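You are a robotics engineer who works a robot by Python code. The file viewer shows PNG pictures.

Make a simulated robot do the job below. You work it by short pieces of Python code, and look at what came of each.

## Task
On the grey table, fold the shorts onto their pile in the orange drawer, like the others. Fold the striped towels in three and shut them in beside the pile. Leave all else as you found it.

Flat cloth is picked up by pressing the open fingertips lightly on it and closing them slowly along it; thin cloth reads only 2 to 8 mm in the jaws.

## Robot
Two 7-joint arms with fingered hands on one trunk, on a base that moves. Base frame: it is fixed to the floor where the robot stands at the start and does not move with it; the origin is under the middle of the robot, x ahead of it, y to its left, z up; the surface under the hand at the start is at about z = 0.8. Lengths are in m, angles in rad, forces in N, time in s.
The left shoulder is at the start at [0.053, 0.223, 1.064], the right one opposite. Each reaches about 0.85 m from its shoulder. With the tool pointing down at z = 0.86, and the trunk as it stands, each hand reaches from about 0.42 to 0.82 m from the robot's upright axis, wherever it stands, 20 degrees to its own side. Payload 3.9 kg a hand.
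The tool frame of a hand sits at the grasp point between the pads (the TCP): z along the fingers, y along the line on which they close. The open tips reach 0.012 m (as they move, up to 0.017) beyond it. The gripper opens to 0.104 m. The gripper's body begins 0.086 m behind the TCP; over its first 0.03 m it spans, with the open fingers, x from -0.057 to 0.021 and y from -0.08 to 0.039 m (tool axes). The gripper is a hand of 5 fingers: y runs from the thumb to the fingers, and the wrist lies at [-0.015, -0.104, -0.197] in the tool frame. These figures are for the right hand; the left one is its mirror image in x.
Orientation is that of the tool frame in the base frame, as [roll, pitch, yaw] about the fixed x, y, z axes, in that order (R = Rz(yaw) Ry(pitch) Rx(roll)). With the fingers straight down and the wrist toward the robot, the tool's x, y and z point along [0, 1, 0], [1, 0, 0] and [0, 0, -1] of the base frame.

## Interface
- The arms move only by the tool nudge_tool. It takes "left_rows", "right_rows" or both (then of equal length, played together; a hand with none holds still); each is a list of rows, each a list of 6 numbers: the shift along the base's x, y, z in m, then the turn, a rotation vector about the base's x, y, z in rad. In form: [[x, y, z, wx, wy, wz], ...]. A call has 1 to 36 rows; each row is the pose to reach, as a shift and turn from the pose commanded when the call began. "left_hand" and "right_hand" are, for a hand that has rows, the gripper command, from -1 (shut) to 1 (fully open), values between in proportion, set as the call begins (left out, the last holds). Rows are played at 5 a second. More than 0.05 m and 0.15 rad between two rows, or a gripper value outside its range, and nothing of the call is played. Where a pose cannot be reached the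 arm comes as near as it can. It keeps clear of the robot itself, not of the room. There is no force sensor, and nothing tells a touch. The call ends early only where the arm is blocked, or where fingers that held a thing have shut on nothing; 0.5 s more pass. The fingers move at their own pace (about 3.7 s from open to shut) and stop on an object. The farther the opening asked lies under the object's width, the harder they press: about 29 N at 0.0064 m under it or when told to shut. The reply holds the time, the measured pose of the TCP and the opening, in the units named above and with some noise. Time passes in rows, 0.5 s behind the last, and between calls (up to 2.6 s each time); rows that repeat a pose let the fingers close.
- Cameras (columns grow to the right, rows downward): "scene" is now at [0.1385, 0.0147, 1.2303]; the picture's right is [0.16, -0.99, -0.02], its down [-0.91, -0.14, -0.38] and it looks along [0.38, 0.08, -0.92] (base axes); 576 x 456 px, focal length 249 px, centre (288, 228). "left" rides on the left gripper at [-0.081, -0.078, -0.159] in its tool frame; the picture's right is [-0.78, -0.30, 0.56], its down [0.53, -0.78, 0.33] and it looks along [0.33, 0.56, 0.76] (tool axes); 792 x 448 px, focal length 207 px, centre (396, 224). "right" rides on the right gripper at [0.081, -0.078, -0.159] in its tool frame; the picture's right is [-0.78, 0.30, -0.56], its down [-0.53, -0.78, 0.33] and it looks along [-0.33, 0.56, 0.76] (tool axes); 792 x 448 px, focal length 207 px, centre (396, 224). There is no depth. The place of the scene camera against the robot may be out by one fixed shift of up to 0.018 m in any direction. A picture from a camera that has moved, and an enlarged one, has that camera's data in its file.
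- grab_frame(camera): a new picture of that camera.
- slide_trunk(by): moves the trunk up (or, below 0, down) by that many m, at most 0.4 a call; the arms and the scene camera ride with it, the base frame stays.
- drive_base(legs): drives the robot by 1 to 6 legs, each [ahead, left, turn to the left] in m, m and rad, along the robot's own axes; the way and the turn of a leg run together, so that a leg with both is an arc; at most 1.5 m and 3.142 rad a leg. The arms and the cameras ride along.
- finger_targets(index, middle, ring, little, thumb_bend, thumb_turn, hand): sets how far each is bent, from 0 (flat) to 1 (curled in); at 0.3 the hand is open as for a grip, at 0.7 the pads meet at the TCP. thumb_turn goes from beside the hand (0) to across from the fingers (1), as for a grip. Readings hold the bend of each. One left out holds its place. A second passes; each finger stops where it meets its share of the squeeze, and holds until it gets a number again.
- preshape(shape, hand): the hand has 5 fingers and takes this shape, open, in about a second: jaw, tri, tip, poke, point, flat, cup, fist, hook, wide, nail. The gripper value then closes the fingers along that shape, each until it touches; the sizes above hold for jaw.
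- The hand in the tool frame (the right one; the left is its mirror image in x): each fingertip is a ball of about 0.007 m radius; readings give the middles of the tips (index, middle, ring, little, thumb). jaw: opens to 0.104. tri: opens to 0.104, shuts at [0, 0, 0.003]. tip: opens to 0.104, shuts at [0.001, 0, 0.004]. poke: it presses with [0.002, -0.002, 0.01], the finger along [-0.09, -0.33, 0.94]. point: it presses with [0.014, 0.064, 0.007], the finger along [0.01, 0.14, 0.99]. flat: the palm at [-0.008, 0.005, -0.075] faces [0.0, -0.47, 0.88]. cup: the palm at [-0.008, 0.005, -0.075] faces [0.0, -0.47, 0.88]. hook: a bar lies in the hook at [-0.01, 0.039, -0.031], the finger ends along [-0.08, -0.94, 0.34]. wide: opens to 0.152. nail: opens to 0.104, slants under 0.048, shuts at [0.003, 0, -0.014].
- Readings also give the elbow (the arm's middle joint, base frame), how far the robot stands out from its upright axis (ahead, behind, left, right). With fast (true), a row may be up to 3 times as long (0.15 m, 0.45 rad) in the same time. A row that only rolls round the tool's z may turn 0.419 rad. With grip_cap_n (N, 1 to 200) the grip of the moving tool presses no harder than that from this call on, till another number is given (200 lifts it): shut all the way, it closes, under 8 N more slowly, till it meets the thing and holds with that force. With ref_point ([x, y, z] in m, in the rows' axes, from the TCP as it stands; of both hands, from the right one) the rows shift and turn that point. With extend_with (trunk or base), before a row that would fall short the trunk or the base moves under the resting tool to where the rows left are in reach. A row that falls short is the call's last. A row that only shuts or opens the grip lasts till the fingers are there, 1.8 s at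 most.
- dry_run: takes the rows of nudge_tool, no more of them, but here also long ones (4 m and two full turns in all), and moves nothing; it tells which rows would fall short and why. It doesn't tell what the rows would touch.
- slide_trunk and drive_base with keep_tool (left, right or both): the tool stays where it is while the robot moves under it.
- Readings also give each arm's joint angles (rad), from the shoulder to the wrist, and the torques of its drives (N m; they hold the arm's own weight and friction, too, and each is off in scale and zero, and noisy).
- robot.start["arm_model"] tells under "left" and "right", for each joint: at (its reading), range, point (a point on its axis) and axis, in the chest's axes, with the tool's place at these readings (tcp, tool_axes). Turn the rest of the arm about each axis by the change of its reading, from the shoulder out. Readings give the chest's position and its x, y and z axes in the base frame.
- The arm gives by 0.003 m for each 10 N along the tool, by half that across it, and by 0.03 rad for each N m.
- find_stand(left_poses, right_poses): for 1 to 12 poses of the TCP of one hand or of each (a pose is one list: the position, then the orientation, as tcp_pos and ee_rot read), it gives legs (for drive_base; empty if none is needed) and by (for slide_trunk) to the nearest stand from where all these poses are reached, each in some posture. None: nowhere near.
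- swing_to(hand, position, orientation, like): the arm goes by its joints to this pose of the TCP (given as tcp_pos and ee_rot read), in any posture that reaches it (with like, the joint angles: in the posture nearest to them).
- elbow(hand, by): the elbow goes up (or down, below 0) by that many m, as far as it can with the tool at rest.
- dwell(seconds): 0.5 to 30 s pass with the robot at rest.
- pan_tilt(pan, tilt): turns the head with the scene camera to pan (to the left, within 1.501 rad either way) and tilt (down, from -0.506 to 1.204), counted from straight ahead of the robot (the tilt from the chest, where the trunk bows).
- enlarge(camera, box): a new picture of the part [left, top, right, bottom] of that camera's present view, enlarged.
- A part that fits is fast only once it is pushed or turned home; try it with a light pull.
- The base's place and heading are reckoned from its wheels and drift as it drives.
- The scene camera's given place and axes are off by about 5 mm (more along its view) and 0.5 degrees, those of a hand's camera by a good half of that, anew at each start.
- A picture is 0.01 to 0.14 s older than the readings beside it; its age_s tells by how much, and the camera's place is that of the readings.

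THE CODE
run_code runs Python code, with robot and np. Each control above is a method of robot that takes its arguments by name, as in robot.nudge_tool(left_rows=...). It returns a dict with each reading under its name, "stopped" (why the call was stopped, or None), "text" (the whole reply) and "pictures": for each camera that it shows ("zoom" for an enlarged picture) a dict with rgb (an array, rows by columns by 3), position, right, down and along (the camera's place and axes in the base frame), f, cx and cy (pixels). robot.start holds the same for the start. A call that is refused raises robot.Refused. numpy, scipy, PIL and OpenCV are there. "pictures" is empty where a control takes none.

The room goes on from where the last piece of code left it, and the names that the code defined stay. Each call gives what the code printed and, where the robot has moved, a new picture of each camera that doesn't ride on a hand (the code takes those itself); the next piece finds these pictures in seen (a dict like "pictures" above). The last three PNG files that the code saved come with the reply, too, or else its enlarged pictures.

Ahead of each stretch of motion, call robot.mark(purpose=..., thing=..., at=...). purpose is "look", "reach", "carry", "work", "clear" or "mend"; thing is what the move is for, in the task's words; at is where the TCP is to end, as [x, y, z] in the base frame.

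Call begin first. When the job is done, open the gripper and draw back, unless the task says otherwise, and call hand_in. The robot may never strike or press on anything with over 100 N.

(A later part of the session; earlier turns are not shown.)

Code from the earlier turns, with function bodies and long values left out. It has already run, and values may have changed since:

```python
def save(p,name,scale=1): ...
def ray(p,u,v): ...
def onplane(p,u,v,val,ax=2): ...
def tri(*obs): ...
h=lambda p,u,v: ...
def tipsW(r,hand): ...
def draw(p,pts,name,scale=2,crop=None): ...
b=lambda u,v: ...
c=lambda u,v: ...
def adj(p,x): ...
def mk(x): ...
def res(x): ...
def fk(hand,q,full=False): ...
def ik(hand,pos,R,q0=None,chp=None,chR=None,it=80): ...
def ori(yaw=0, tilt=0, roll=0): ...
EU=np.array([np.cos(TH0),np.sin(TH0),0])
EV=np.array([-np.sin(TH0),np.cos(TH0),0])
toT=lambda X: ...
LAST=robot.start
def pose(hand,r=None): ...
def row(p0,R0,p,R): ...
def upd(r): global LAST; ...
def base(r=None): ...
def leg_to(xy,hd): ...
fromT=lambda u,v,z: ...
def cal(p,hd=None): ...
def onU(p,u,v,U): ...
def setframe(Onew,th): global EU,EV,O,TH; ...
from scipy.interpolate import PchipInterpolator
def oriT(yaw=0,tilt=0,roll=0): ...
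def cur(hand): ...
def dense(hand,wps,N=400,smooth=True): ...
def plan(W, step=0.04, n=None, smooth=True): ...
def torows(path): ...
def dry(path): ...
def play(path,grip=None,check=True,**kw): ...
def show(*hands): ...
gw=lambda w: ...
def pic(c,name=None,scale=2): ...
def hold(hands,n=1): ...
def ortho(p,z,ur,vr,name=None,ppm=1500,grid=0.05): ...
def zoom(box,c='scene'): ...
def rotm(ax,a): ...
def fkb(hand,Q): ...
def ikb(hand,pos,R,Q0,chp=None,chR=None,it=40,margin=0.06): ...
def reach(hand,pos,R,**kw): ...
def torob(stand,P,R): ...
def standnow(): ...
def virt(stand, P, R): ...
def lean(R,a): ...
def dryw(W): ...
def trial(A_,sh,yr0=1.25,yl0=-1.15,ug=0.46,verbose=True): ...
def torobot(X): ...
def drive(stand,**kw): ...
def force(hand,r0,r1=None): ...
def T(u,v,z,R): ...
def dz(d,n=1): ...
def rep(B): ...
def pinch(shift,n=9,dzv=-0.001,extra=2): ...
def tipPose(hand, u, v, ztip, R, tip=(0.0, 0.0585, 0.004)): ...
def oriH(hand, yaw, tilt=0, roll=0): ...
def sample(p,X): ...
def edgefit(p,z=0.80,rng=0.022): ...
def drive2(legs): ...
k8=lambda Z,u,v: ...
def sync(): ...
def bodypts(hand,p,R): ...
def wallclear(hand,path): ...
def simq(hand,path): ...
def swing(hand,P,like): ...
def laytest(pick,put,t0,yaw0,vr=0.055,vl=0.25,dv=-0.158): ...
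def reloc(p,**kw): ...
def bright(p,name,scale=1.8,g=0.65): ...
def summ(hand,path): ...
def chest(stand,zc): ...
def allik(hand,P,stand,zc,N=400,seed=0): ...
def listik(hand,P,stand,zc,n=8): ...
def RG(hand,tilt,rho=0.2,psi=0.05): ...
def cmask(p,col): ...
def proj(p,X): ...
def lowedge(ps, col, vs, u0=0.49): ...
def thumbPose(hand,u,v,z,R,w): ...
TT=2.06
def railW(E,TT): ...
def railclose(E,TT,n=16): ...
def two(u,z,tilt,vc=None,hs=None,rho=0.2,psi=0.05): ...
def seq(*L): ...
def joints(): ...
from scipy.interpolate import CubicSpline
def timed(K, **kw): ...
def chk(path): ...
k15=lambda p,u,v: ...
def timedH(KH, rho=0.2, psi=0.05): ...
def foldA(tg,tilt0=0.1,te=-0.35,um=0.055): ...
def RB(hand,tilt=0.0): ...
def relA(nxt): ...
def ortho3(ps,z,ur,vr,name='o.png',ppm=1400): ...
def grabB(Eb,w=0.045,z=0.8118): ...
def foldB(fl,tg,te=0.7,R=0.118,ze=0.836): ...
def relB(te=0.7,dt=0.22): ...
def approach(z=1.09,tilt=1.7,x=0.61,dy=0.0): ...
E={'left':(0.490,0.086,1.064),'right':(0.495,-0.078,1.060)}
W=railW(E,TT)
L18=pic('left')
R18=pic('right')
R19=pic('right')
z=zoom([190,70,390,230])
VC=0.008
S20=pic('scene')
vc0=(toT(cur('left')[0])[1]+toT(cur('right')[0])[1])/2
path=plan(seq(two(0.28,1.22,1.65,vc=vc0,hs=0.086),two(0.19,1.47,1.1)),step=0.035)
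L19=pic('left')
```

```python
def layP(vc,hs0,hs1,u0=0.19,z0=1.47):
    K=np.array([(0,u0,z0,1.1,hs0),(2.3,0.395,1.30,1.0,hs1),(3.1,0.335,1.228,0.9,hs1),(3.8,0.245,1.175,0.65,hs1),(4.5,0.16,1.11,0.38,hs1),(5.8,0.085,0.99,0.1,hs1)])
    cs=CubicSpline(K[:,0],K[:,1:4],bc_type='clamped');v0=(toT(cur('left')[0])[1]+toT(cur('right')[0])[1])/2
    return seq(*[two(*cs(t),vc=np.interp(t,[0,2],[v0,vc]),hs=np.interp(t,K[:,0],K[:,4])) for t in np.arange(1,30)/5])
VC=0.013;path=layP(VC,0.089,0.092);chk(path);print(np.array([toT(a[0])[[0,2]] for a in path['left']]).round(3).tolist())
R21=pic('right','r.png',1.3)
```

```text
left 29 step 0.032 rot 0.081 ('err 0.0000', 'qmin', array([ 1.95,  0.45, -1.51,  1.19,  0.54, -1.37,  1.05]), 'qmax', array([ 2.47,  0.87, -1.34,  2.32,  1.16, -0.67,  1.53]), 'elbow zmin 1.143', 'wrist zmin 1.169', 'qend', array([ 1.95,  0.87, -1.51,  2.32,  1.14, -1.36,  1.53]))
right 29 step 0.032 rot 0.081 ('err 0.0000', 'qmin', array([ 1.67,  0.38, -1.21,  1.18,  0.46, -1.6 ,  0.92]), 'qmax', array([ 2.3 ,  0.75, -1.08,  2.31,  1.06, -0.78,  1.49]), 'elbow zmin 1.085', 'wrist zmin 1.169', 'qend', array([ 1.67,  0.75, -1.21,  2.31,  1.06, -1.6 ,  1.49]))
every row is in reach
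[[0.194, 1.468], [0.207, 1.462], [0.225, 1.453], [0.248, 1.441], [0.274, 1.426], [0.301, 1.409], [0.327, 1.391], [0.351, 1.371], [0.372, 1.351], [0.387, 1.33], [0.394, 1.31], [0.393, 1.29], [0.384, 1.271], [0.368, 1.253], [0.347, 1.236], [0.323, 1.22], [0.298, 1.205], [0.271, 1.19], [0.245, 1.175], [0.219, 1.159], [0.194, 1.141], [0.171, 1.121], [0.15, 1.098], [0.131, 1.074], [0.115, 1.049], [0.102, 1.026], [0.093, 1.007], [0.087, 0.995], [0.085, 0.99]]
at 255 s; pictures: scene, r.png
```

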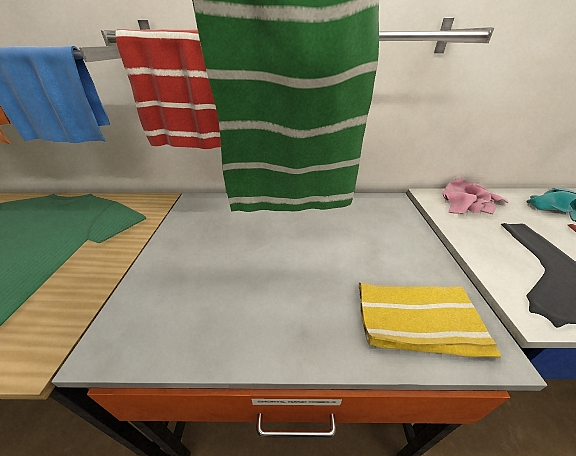

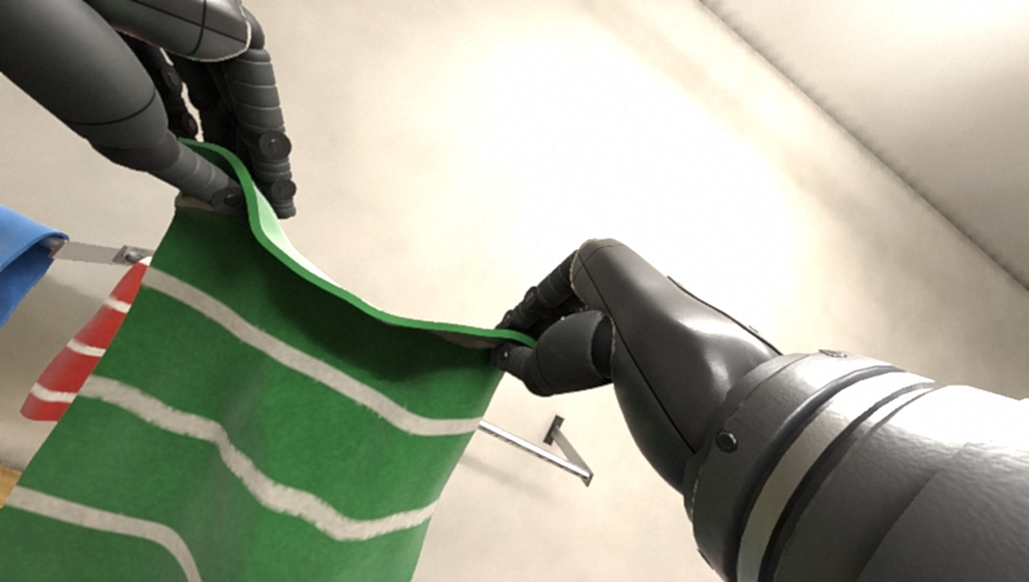

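```python
path=layP(VC,0.089,0.095)
robot.mark(purpose='carry',thing='striped towel (green)',at=list(map(float,fromT(0.085,VC,0.99))))
r=play(path);show();joints()
S22=pic('scene');L22=pic('left');R22=pic('right');bright(L22,'l.png',1.5,0.8);bright(R22,'r.png',1.5,0.8)
ortho3([L22,R22,S22],0.804,(0.1,0.45),(-0.17,0.2),ppm=1500)
```

```text
left T [0.0842 0.1083 0.9908] err [-0.0007  0.0004  0.0008] rot [-0.003  0.003  0.001] w 0.0 tq [10.88, -0.52, 6.22, -0.97, -1.03, 0.19, 0.08]
right T [ 0.0841 -0.0817  0.9905] err [-0.0009  0.0005  0.0005] rot [ 0.002  0.002 -0.003] w 0.0 tq [11.74, 1.66, 6.17, -1.94, -0.71, 0.29, -0.05]
left [1.932, 0.873, -1.494, 2.328, 1.143, -1.37, 1.524] elbow [-0.087  0.465  1.141]
right [1.684, 0.768, -1.222, 2.32, 1.068, -1.578, 1.496] elbow [-0.053 -0.433  1.091]
at 262 s; pictures: scene, l.png, r.png, o.png
```

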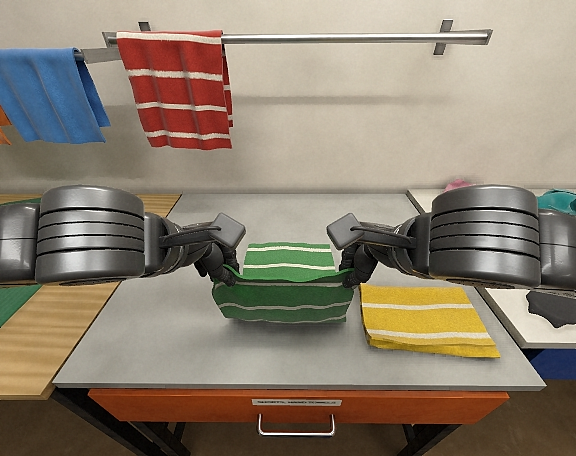

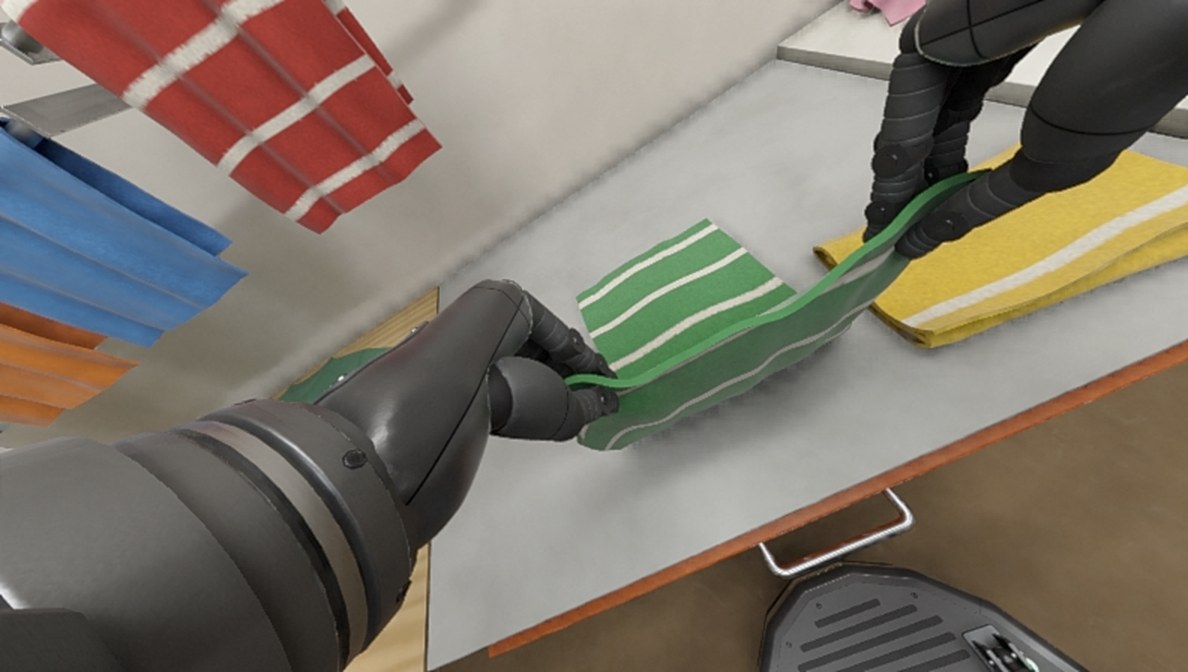

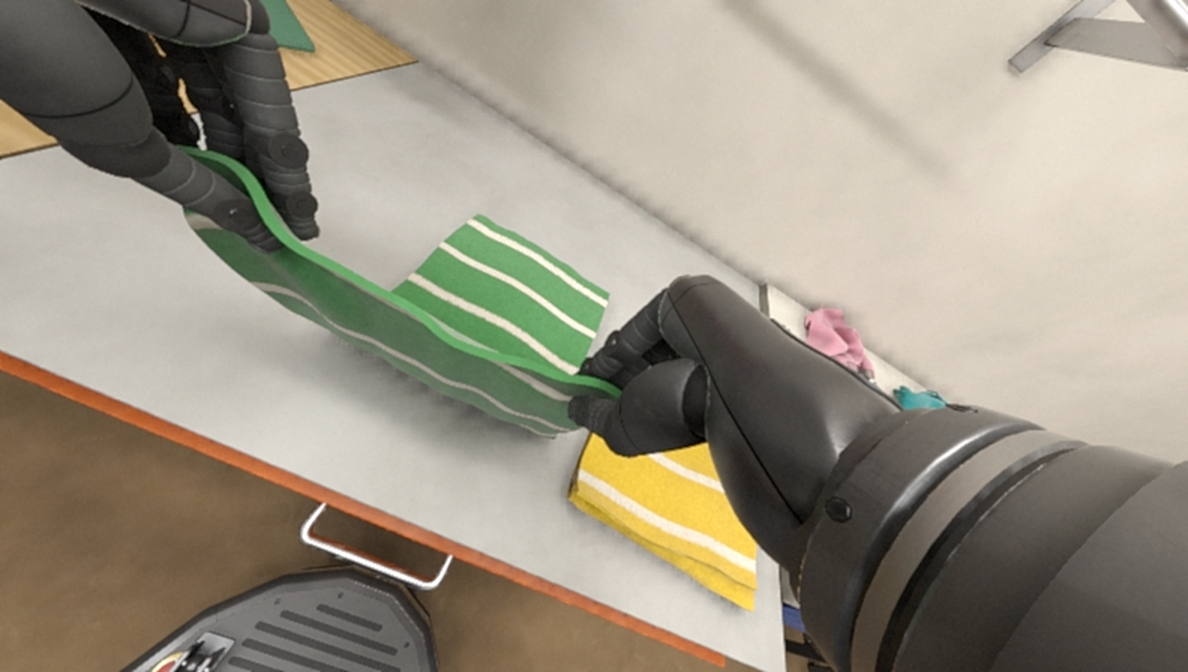

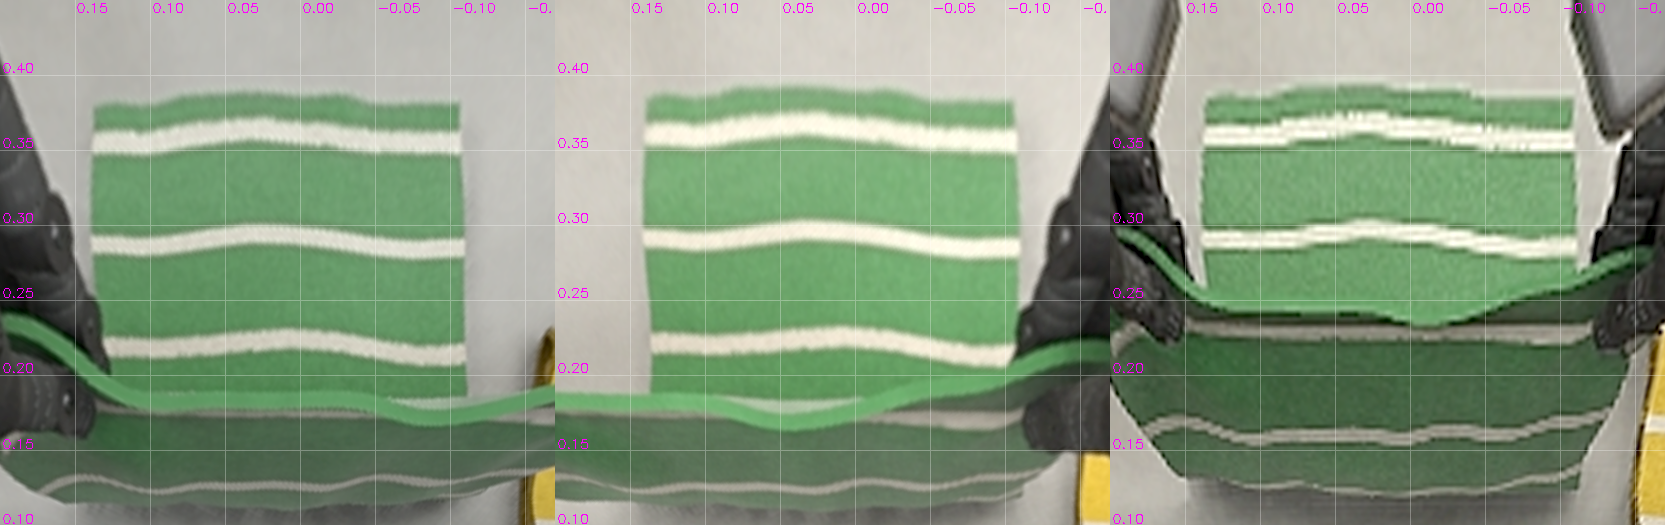

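```python
def foldA(tg,tilt0=0.1,te=-0.35,ze=0.826):
    KH={}
    for h_,(u,v) in tg.items():
        p0=toT(cur(h_)[0]);m=np.mean([a[0] for a in tg.values()]);d=u-m
        KH[h_]=[(0,*p0,tilt0),(1.0,m-0.10+0.3*d,p0[1]+0.3*(v-p0[1]),0.922,-0.02),(1.8,u-0.055-0.3*d,p0[1]+0.7*(v-p0[1]),0.868,te/2),(3.0,u,v,ze,te)]
    return timedH(KH)
tg={'left':(0.179,0.014+0.095),'right':(0.178,0.014-0.095)}
path=foldA(tg);chk(path)
robot.mark(purpose='work',thing='striped towel (green)',at=list(map(float,fromT(0.178,0.014,0.826))))
B0=LAST;r=play(path);show()
L23=pic('left');R23=pic('right');bright(L23,'l.png',1.5,0.8)
z=zoom([190,210,390,380]);save(z,'z.png',1.6);ortho3([L23,R23,z],0.808,(0.0,0.42),(-0.17,0.2))
```

```text
left 15 step 0.018 rot 0.042 ('err 0.0000', 'qmin', array([ 1.64,  0.65, -1.65,  1.64,  1.07, -1.36,  1.08]), 'qmax', array([ 1.92,  0.88, -1.5 ,  2.34,  1.37, -1.15,  1.54]), 'elbow zmin 1.072', 'wrist zmin 1.040', 'qend', array([ 1.64,  0.65, -1.65,  1.64,  1.37, -1.15,  1.08]))
right 15 step 0.018 rot 0.042 ('err 0.0000', 'qmin', array([ 1.45,  0.59, -1.37,  1.64,  1.  , -1.57,  1.09]), 'qmax', array([ 1.67,  0.78, -1.23,  2.33,  1.22, -1.33,  1.51]), 'elbow zmin 1.021', 'wrist zmin 1.040', 'qend', array([ 1.45,  0.59, -1.37,  1.64,  1.22, -1.33,  1.09]))
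every row is in reach
left T [0.1781 0.1088 0.8268] err [-0.0009 -0.      0.0008] rot [-0.004 -0.003  0.001] w 0.0 tq [15.34, 0.75, 7.26, 0.84, -0.47, 0.4, 0.08]
right T [ 0.177  -0.0808  0.8267] err [-0.001   0.0003  0.0007] rot [ 0.002 -0.002  0.001] w 0.0 tq [15.49, 1.37, 6.76, 1.33, -0.34, 0.31, 0.06]
at 266 s; pictures: scene, l.png, z.png, o.png
```

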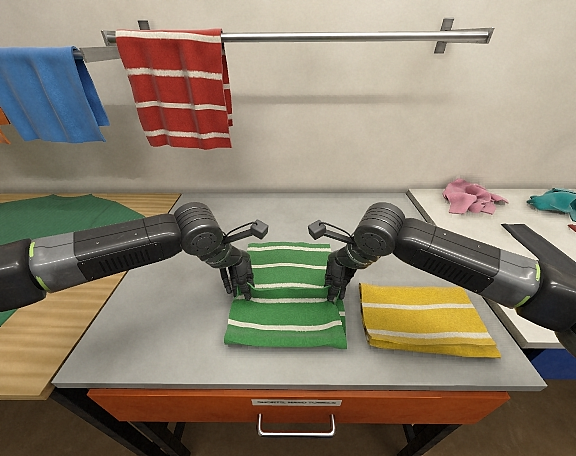

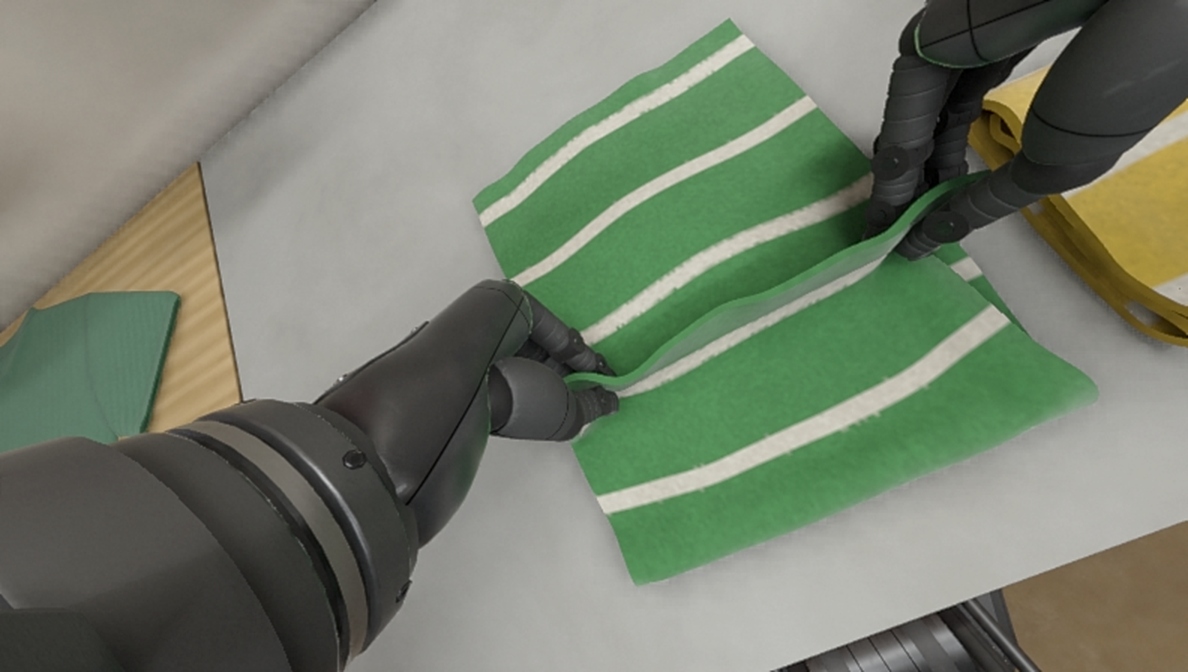

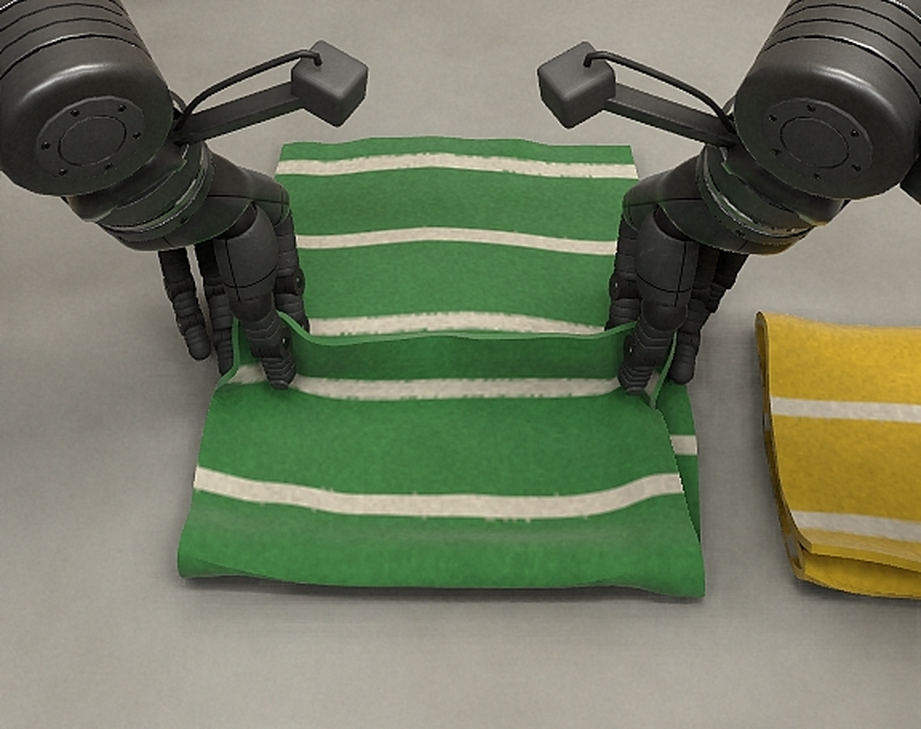

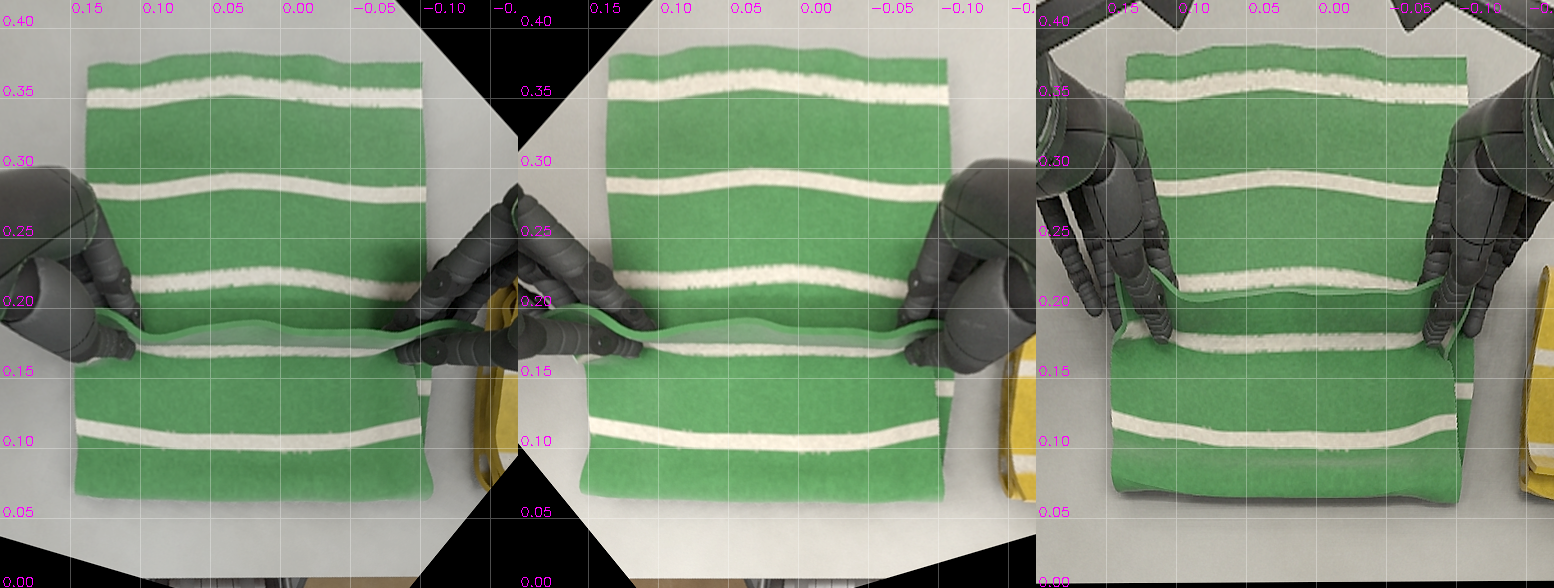

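```python
def shiftBoth(du,dv,dzv=0,n=2):
    return play({h_:[(cur(h_)[0]+(du*EU+dv*EV+np.array([0,0,dzv]))*(i+1)/n,cur(h_)[1]) for i in range(n)] for h_ in ('left','right')},check=False)
def relA(nxt,te=-0.35):
    path={}
    for h_ in ('left','right'):
        p0=toT(cur(h_)[0]);u,v=nxt[h_]
        K=np.array([(0,*p0,te),(1.0,p0[0]+0.001,p0[1],p0[2]+0.004,te+0.02),(2.0,p0[0]+0.006,p0[1],p0[2]+0.016,te+0.08),(2.6,p0[0]+0.025,p0[1],0.875,-0.17),(3.2,(p0[0]+0.03+u)/2+0.01,(p0[1]+v)/2,0.878,-0.08),(4.0,u,v,0.845,0.0)])
        cs=PchipInterpolator(K[:,0],K[:,1:]);w=[]
        for t in np.arange(1,21)/5:
            x=cs(t);a=np.clip((t-2)/2,0,1);w.append(T(*x[:3],RG(h_,x[3],0.2-0.07*a,0.05+0.07*a)))
        path[h_]=w
    return path
shiftBoth(0,-0.011)
nxt={'left':(0.383-0.02,0.139-0.034),'right':(0.383-0.02,-0.108+0.034)}
path=relA(nxt);chk(path)
robot.mark(purpose='reach',thing='striped towel (green), far edge',at=list(map(float,fromT(0.363,0.015,0.812))))
r=play(path,{'left':gw(0.06),'right':gw(0.06)});show();joints()
L24=pic('left');R24=pic('right');bright(L24,'l.png',1.5,0.8)
z=zoom([190,210,390,380]);save(z,'z.png',1.6);ortho3([L24,R24,z],0.805,(0.0,0.42),(-0.17,0.2))
```

```text
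left 20 step 0.037 rot 0.039 ('err 0.0000', 'qmin', array([ 1.63,  0.35, -1.63,  0.99,  1.24, -1.16,  0.66]), 'qmax', array([ 1.72,  0.65, -1.6 ,  1.71,  1.36, -0.88,  1.15]), 'elbow zmin 1.063', 'wrist zmin 1.039', 'qend', array([ 1.63,  0.35, -1.6 ,  0.99,  1.28, -0.88,  0.66]))
right 20 step 0.037 rot 0.039 ('err 0.0000', 'qmin', array([ 1.44,  0.3 , -1.36,  0.98,  1.07, -1.33,  0.66]), 'qmax', array([ 1.54,  0.64, -1.33,  1.72,  1.22, -1.  ,  1.1 ]), 'elbow zmin 1.019', 'wrist zmin 1.039', 'qend', array([ 1.52,  0.3 , -1.36,  0.98,  1.07, -1.  ,  0.66]))
every row is in reach
left T [0.3619 0.105  0.8452] err [-0.0011  0.0001  0.0002] rot [ 0.001 -0.001  0.004] w 0.0601 tq [19.43, 0.48, 6.04, 0.78, -0.52, 0.77, 0.07]
right T [ 0.3628 -0.0746  0.8454] err [-0.0003 -0.0005  0.0004] rot [-0.003 -0.003 -0.001] w 0.0605 tq [19.32, 0.95, 5.59, 1.58, -0.39, 0.78, -0.04]
left [1.627, 0.358, -1.6, 1.014, 1.258, -0.888, 0.691] elbow [0.008 0.324 1.065]
right [1.513, 0.312, -1.356, 1.004, 1.061, -1.002, 0.674] elbow [ 0.011 -0.301  1.034]
at 272 s; pictures: scene, l.png, z.png, o.png
```

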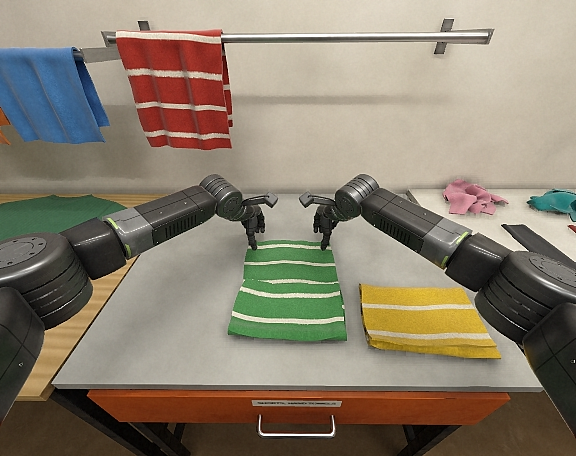

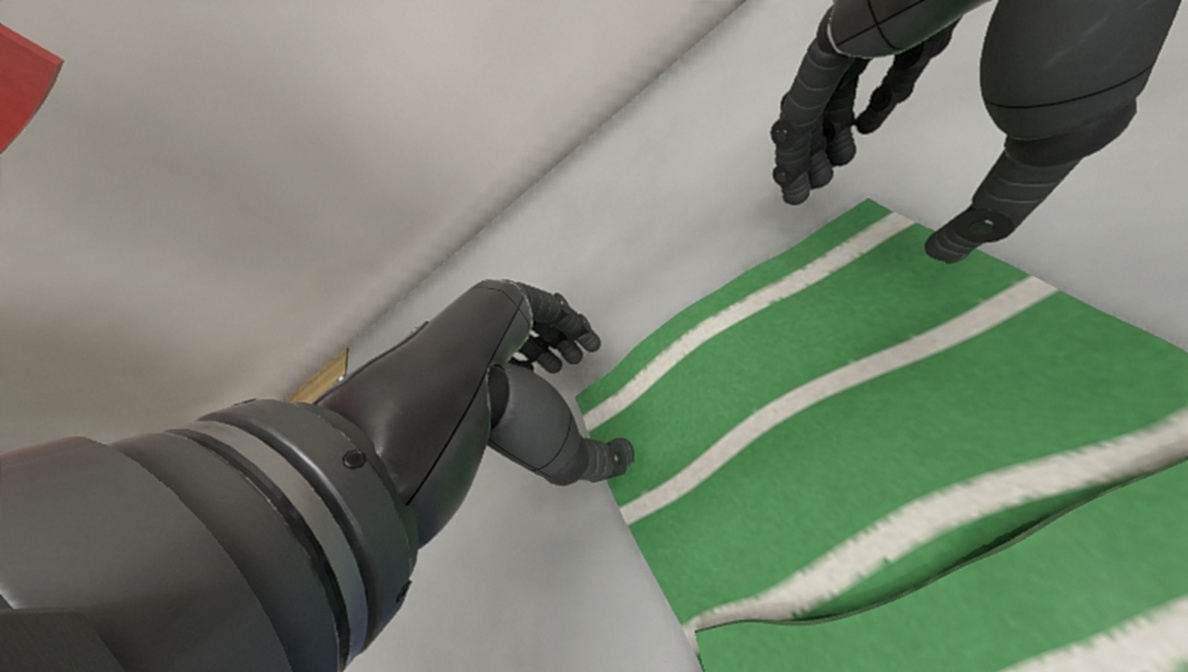

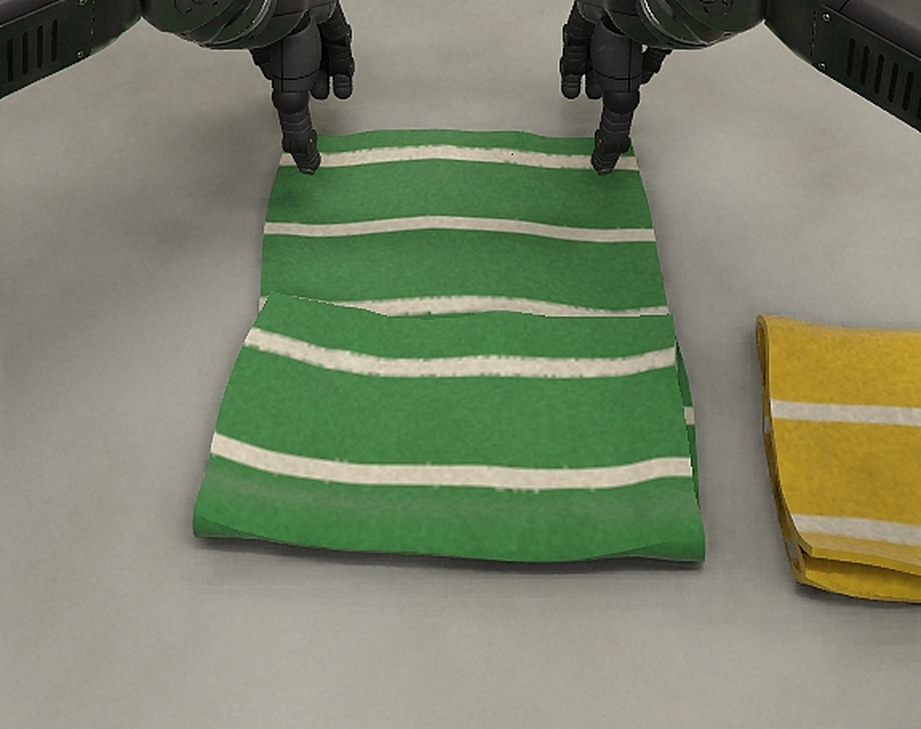

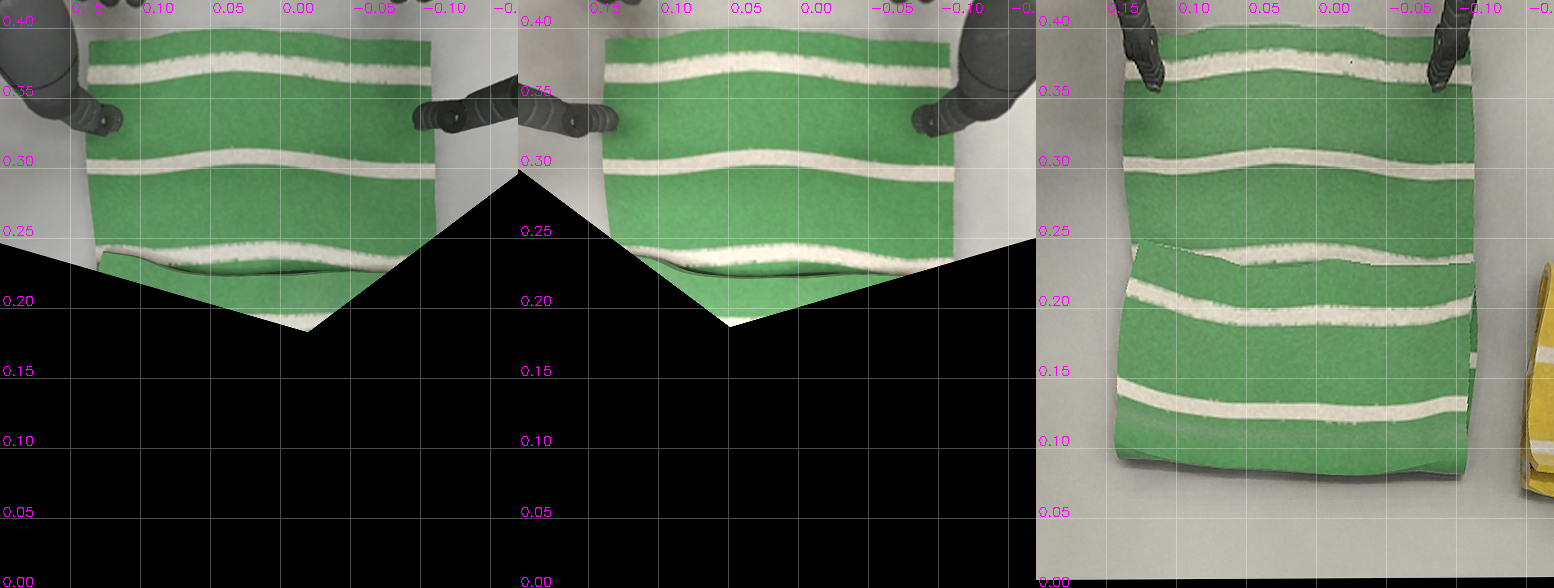

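```python
Eb={'left':(0.392,0.137-0.034),'right':(0.392,-0.108+0.034)}
B0=grabB(Eb)
L25=pic('left');bright(L25,'l0.png',1.2,0.8)
ok=all(tipsW(LAST,h_)[:3,2].min()-0.007<0.8035 for h_ in Eb)
if ok:
    r=pinch({'left':(-0.018,0.002),'right':(-0.018,-0.002)},n=8,extra=2);rep(B0)
    L25=pic('left');R25=pic('right');bright(L25,'l.png',1.5,0.8);bright(R25,'r.png',1.5,0.8)
```

```text
left z cmd 0.8118 err [-0.0003  0.0001  0.0024] F [1.9 0.  3. ] tips z [0.8043 0.803  0.8043 0.8141 0.8047] w 0.0456
right z cmd 0.8118 err [-0.0003  0.0005  0.0019] F [1.8 0.5 2.7] tips z [0.8039 0.8016 0.8032 0.8125 0.8033] w 0.0452
left z cmd 0.8108 err [-0.001  -0.0006  0.0045] F [-0.9 -0.6  5.7] tips z [0.8064 0.8024 0.8053 0.8145 0.805 ] w 0.0
right z cmd 0.8108 err [-0.0008  0.0007  0.0031] F [0.4 0.8 3.4] tips z [0.8029 0.8007 0.8034 0.8123 0.8042] w 0.0
at 276 s; pictures: scene, l0.png, l.png, r.png
```

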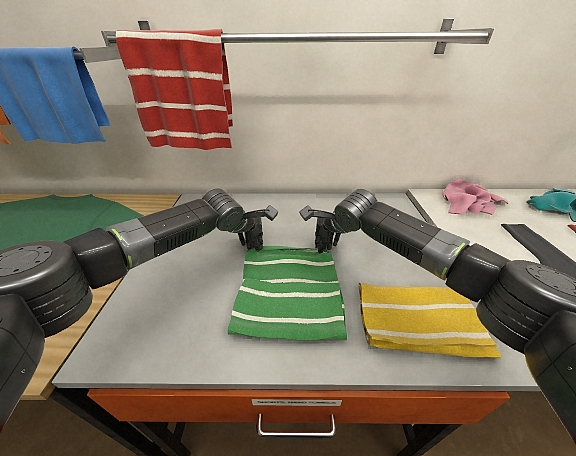

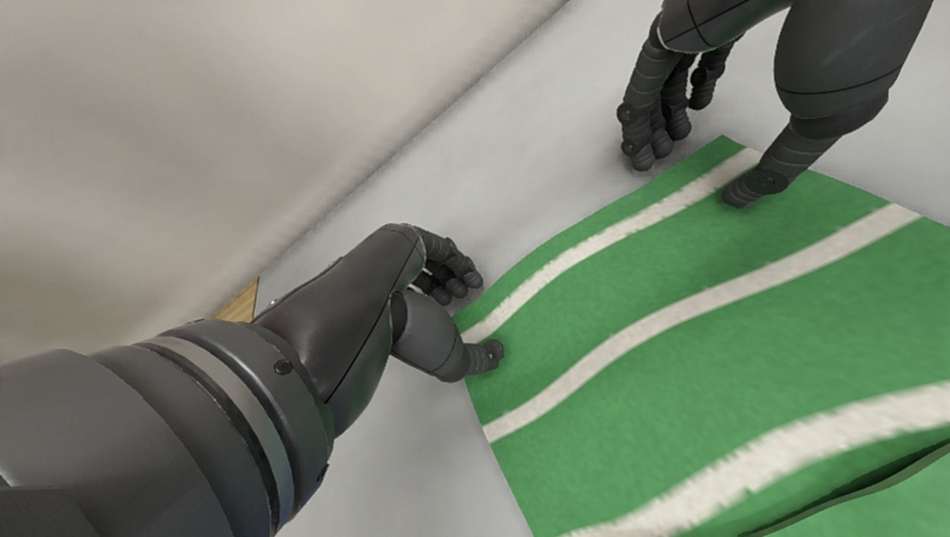

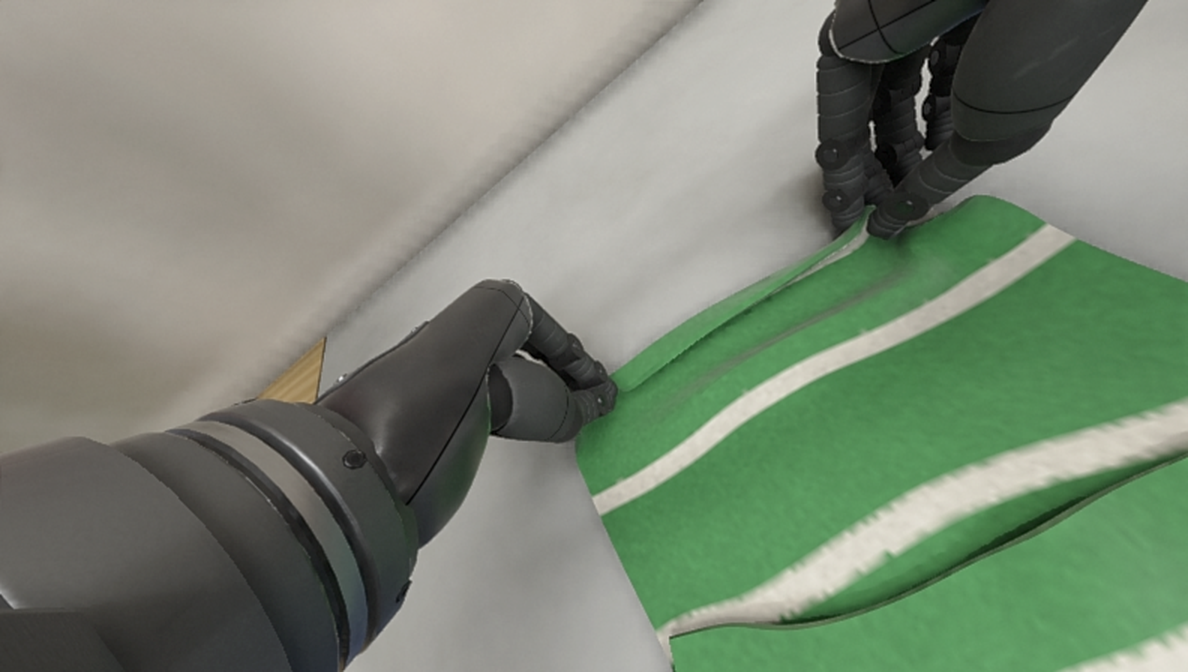

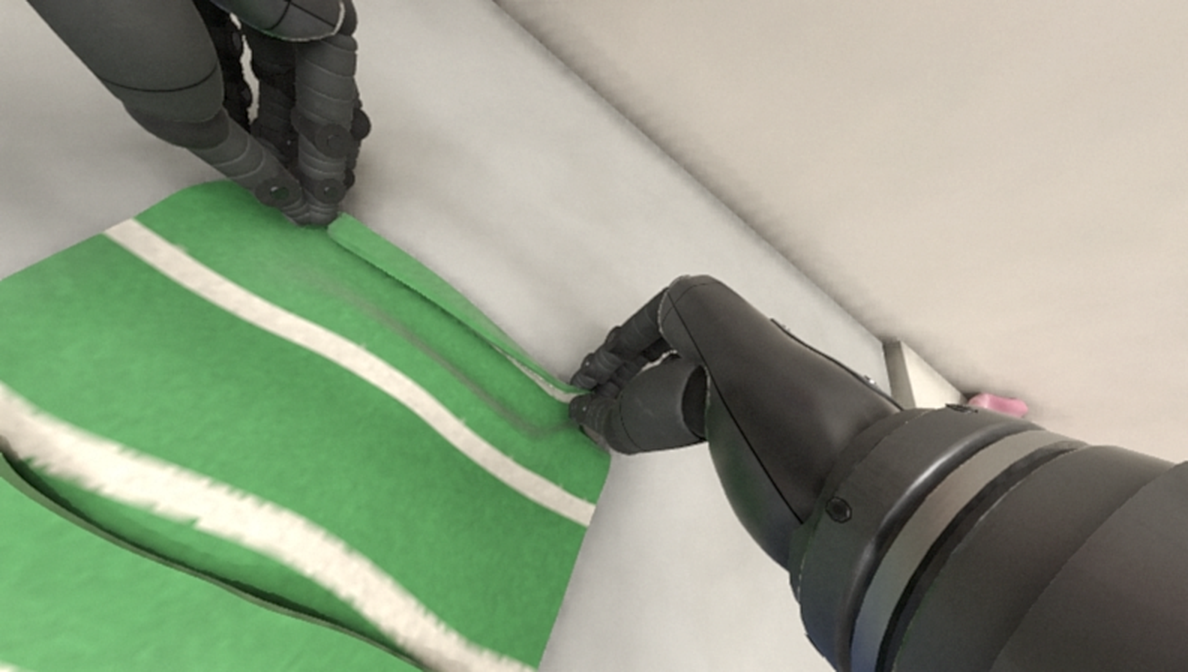

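```python
for h_ in ('left','right'):print(h_,LAST[h_+'_bend'],LAST[h_+'_fingertips'])
z=zoom([130,80,290,190],'right');bright(z,'a.png',1.4,0.6)
z=zoom([340,210,460,310],'left');bright(z,'b.png',1.4,0.6)
z=zoom([225,220,285,270]);bright(z,'c.png',1.4,0.6)
```

```text
left [0.71, 0.7, 0.72, 0.72, 0.7, 1.0] [[-0.0052, -0.0012, 0.0026], [0.0108, 0.0055, 0.0045], [0.0275, -0.0017, -0.0006], [0.043, 0.0015, -0.0119], [0.0003, -0.0048, 0.0033]]
right [0.7, 0.71, 0.72, 0.72, 0.7, 1.0] [[0.0058, 0.0049, 0.0048], [-0.0096, 0.0026, 0.005], [-0.0267, -0.0011, 0.0], [-0.0421, 0.001, -0.011], [0.0012, -0.0102, 0.0029]]
at 276 s; pictures: a.png, b.png, c.png
```

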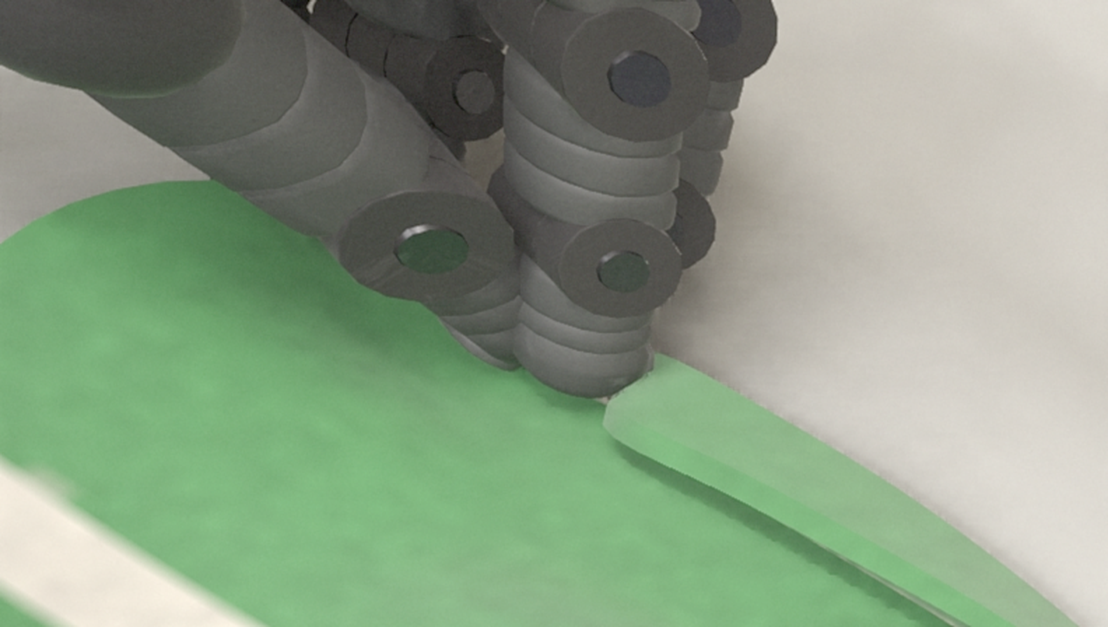

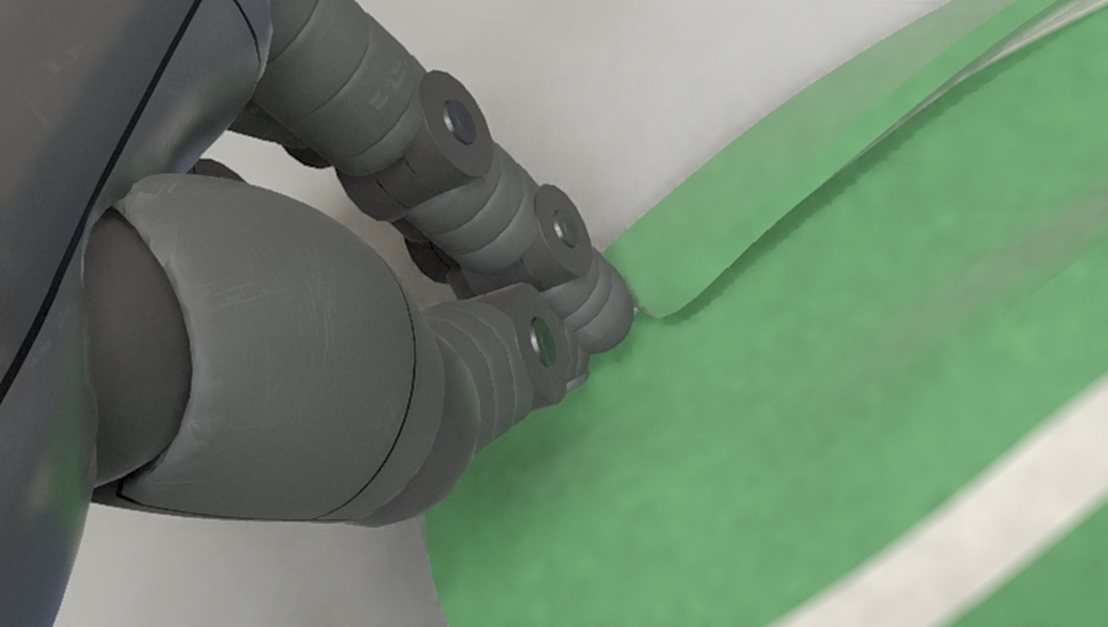

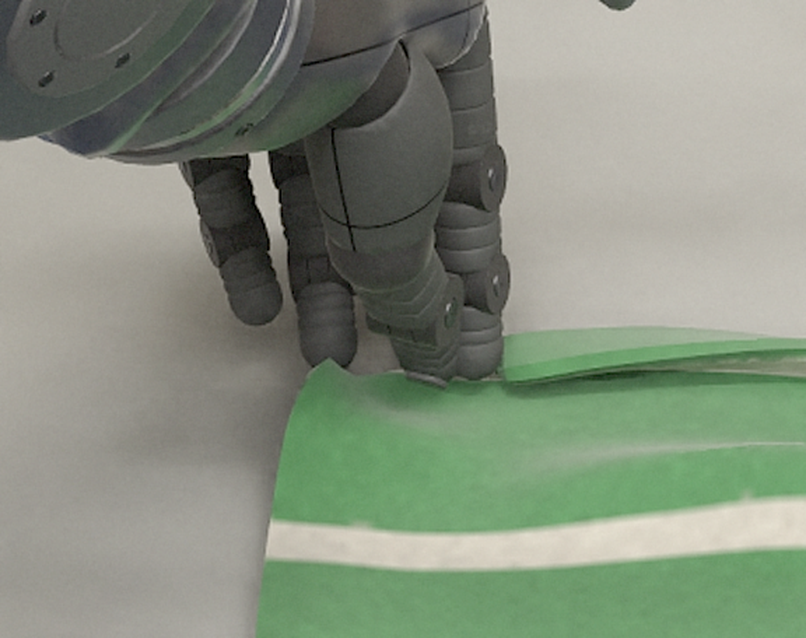

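```python
robot.mark(purpose='mend',thing='striped towel (green), left far corner',at=list(map(float,fromT(0.372,0.103,0.812))))
p0=toT(cur('left')[0])
path={'left':[T(p0[0]+d,p0[1],z_,RB('left',t_)) for d,z_,t_ in [(0,0.82,0),(0.002,0.827,-0.01),(0.005,0.831,-0.02),(0.009,0.833,-0.03),(0.013,0.834,-0.04),(0.016,0.834,-0.05),(0.018,0.834,-0.05)]]}
r=play(path,{'left':gw(0.048)});show('left')
z=zoom([100,60,360,240],'right');bright(z,'a.png',1.4,0.7)
L25=pic('left');R25=pic('right');bright(L25,'l.png',1.5,0.8)
z=zoom([190,210,390,380]);ortho3([L25,R25,z],0.805,(0.2,0.44),(-0.17,0.2))
```

```text
left T [0.3725 0.105  0.835 ] err [-0.001   0.0002  0.001 ] rot [-0. -0.  0.] w 0.0484 tq [19.23, 0.3, 5.38, 1.04, -0.41, 0.76, 0.07]
at 278 s; pictures: scene, a.png, l.png, o.png
```

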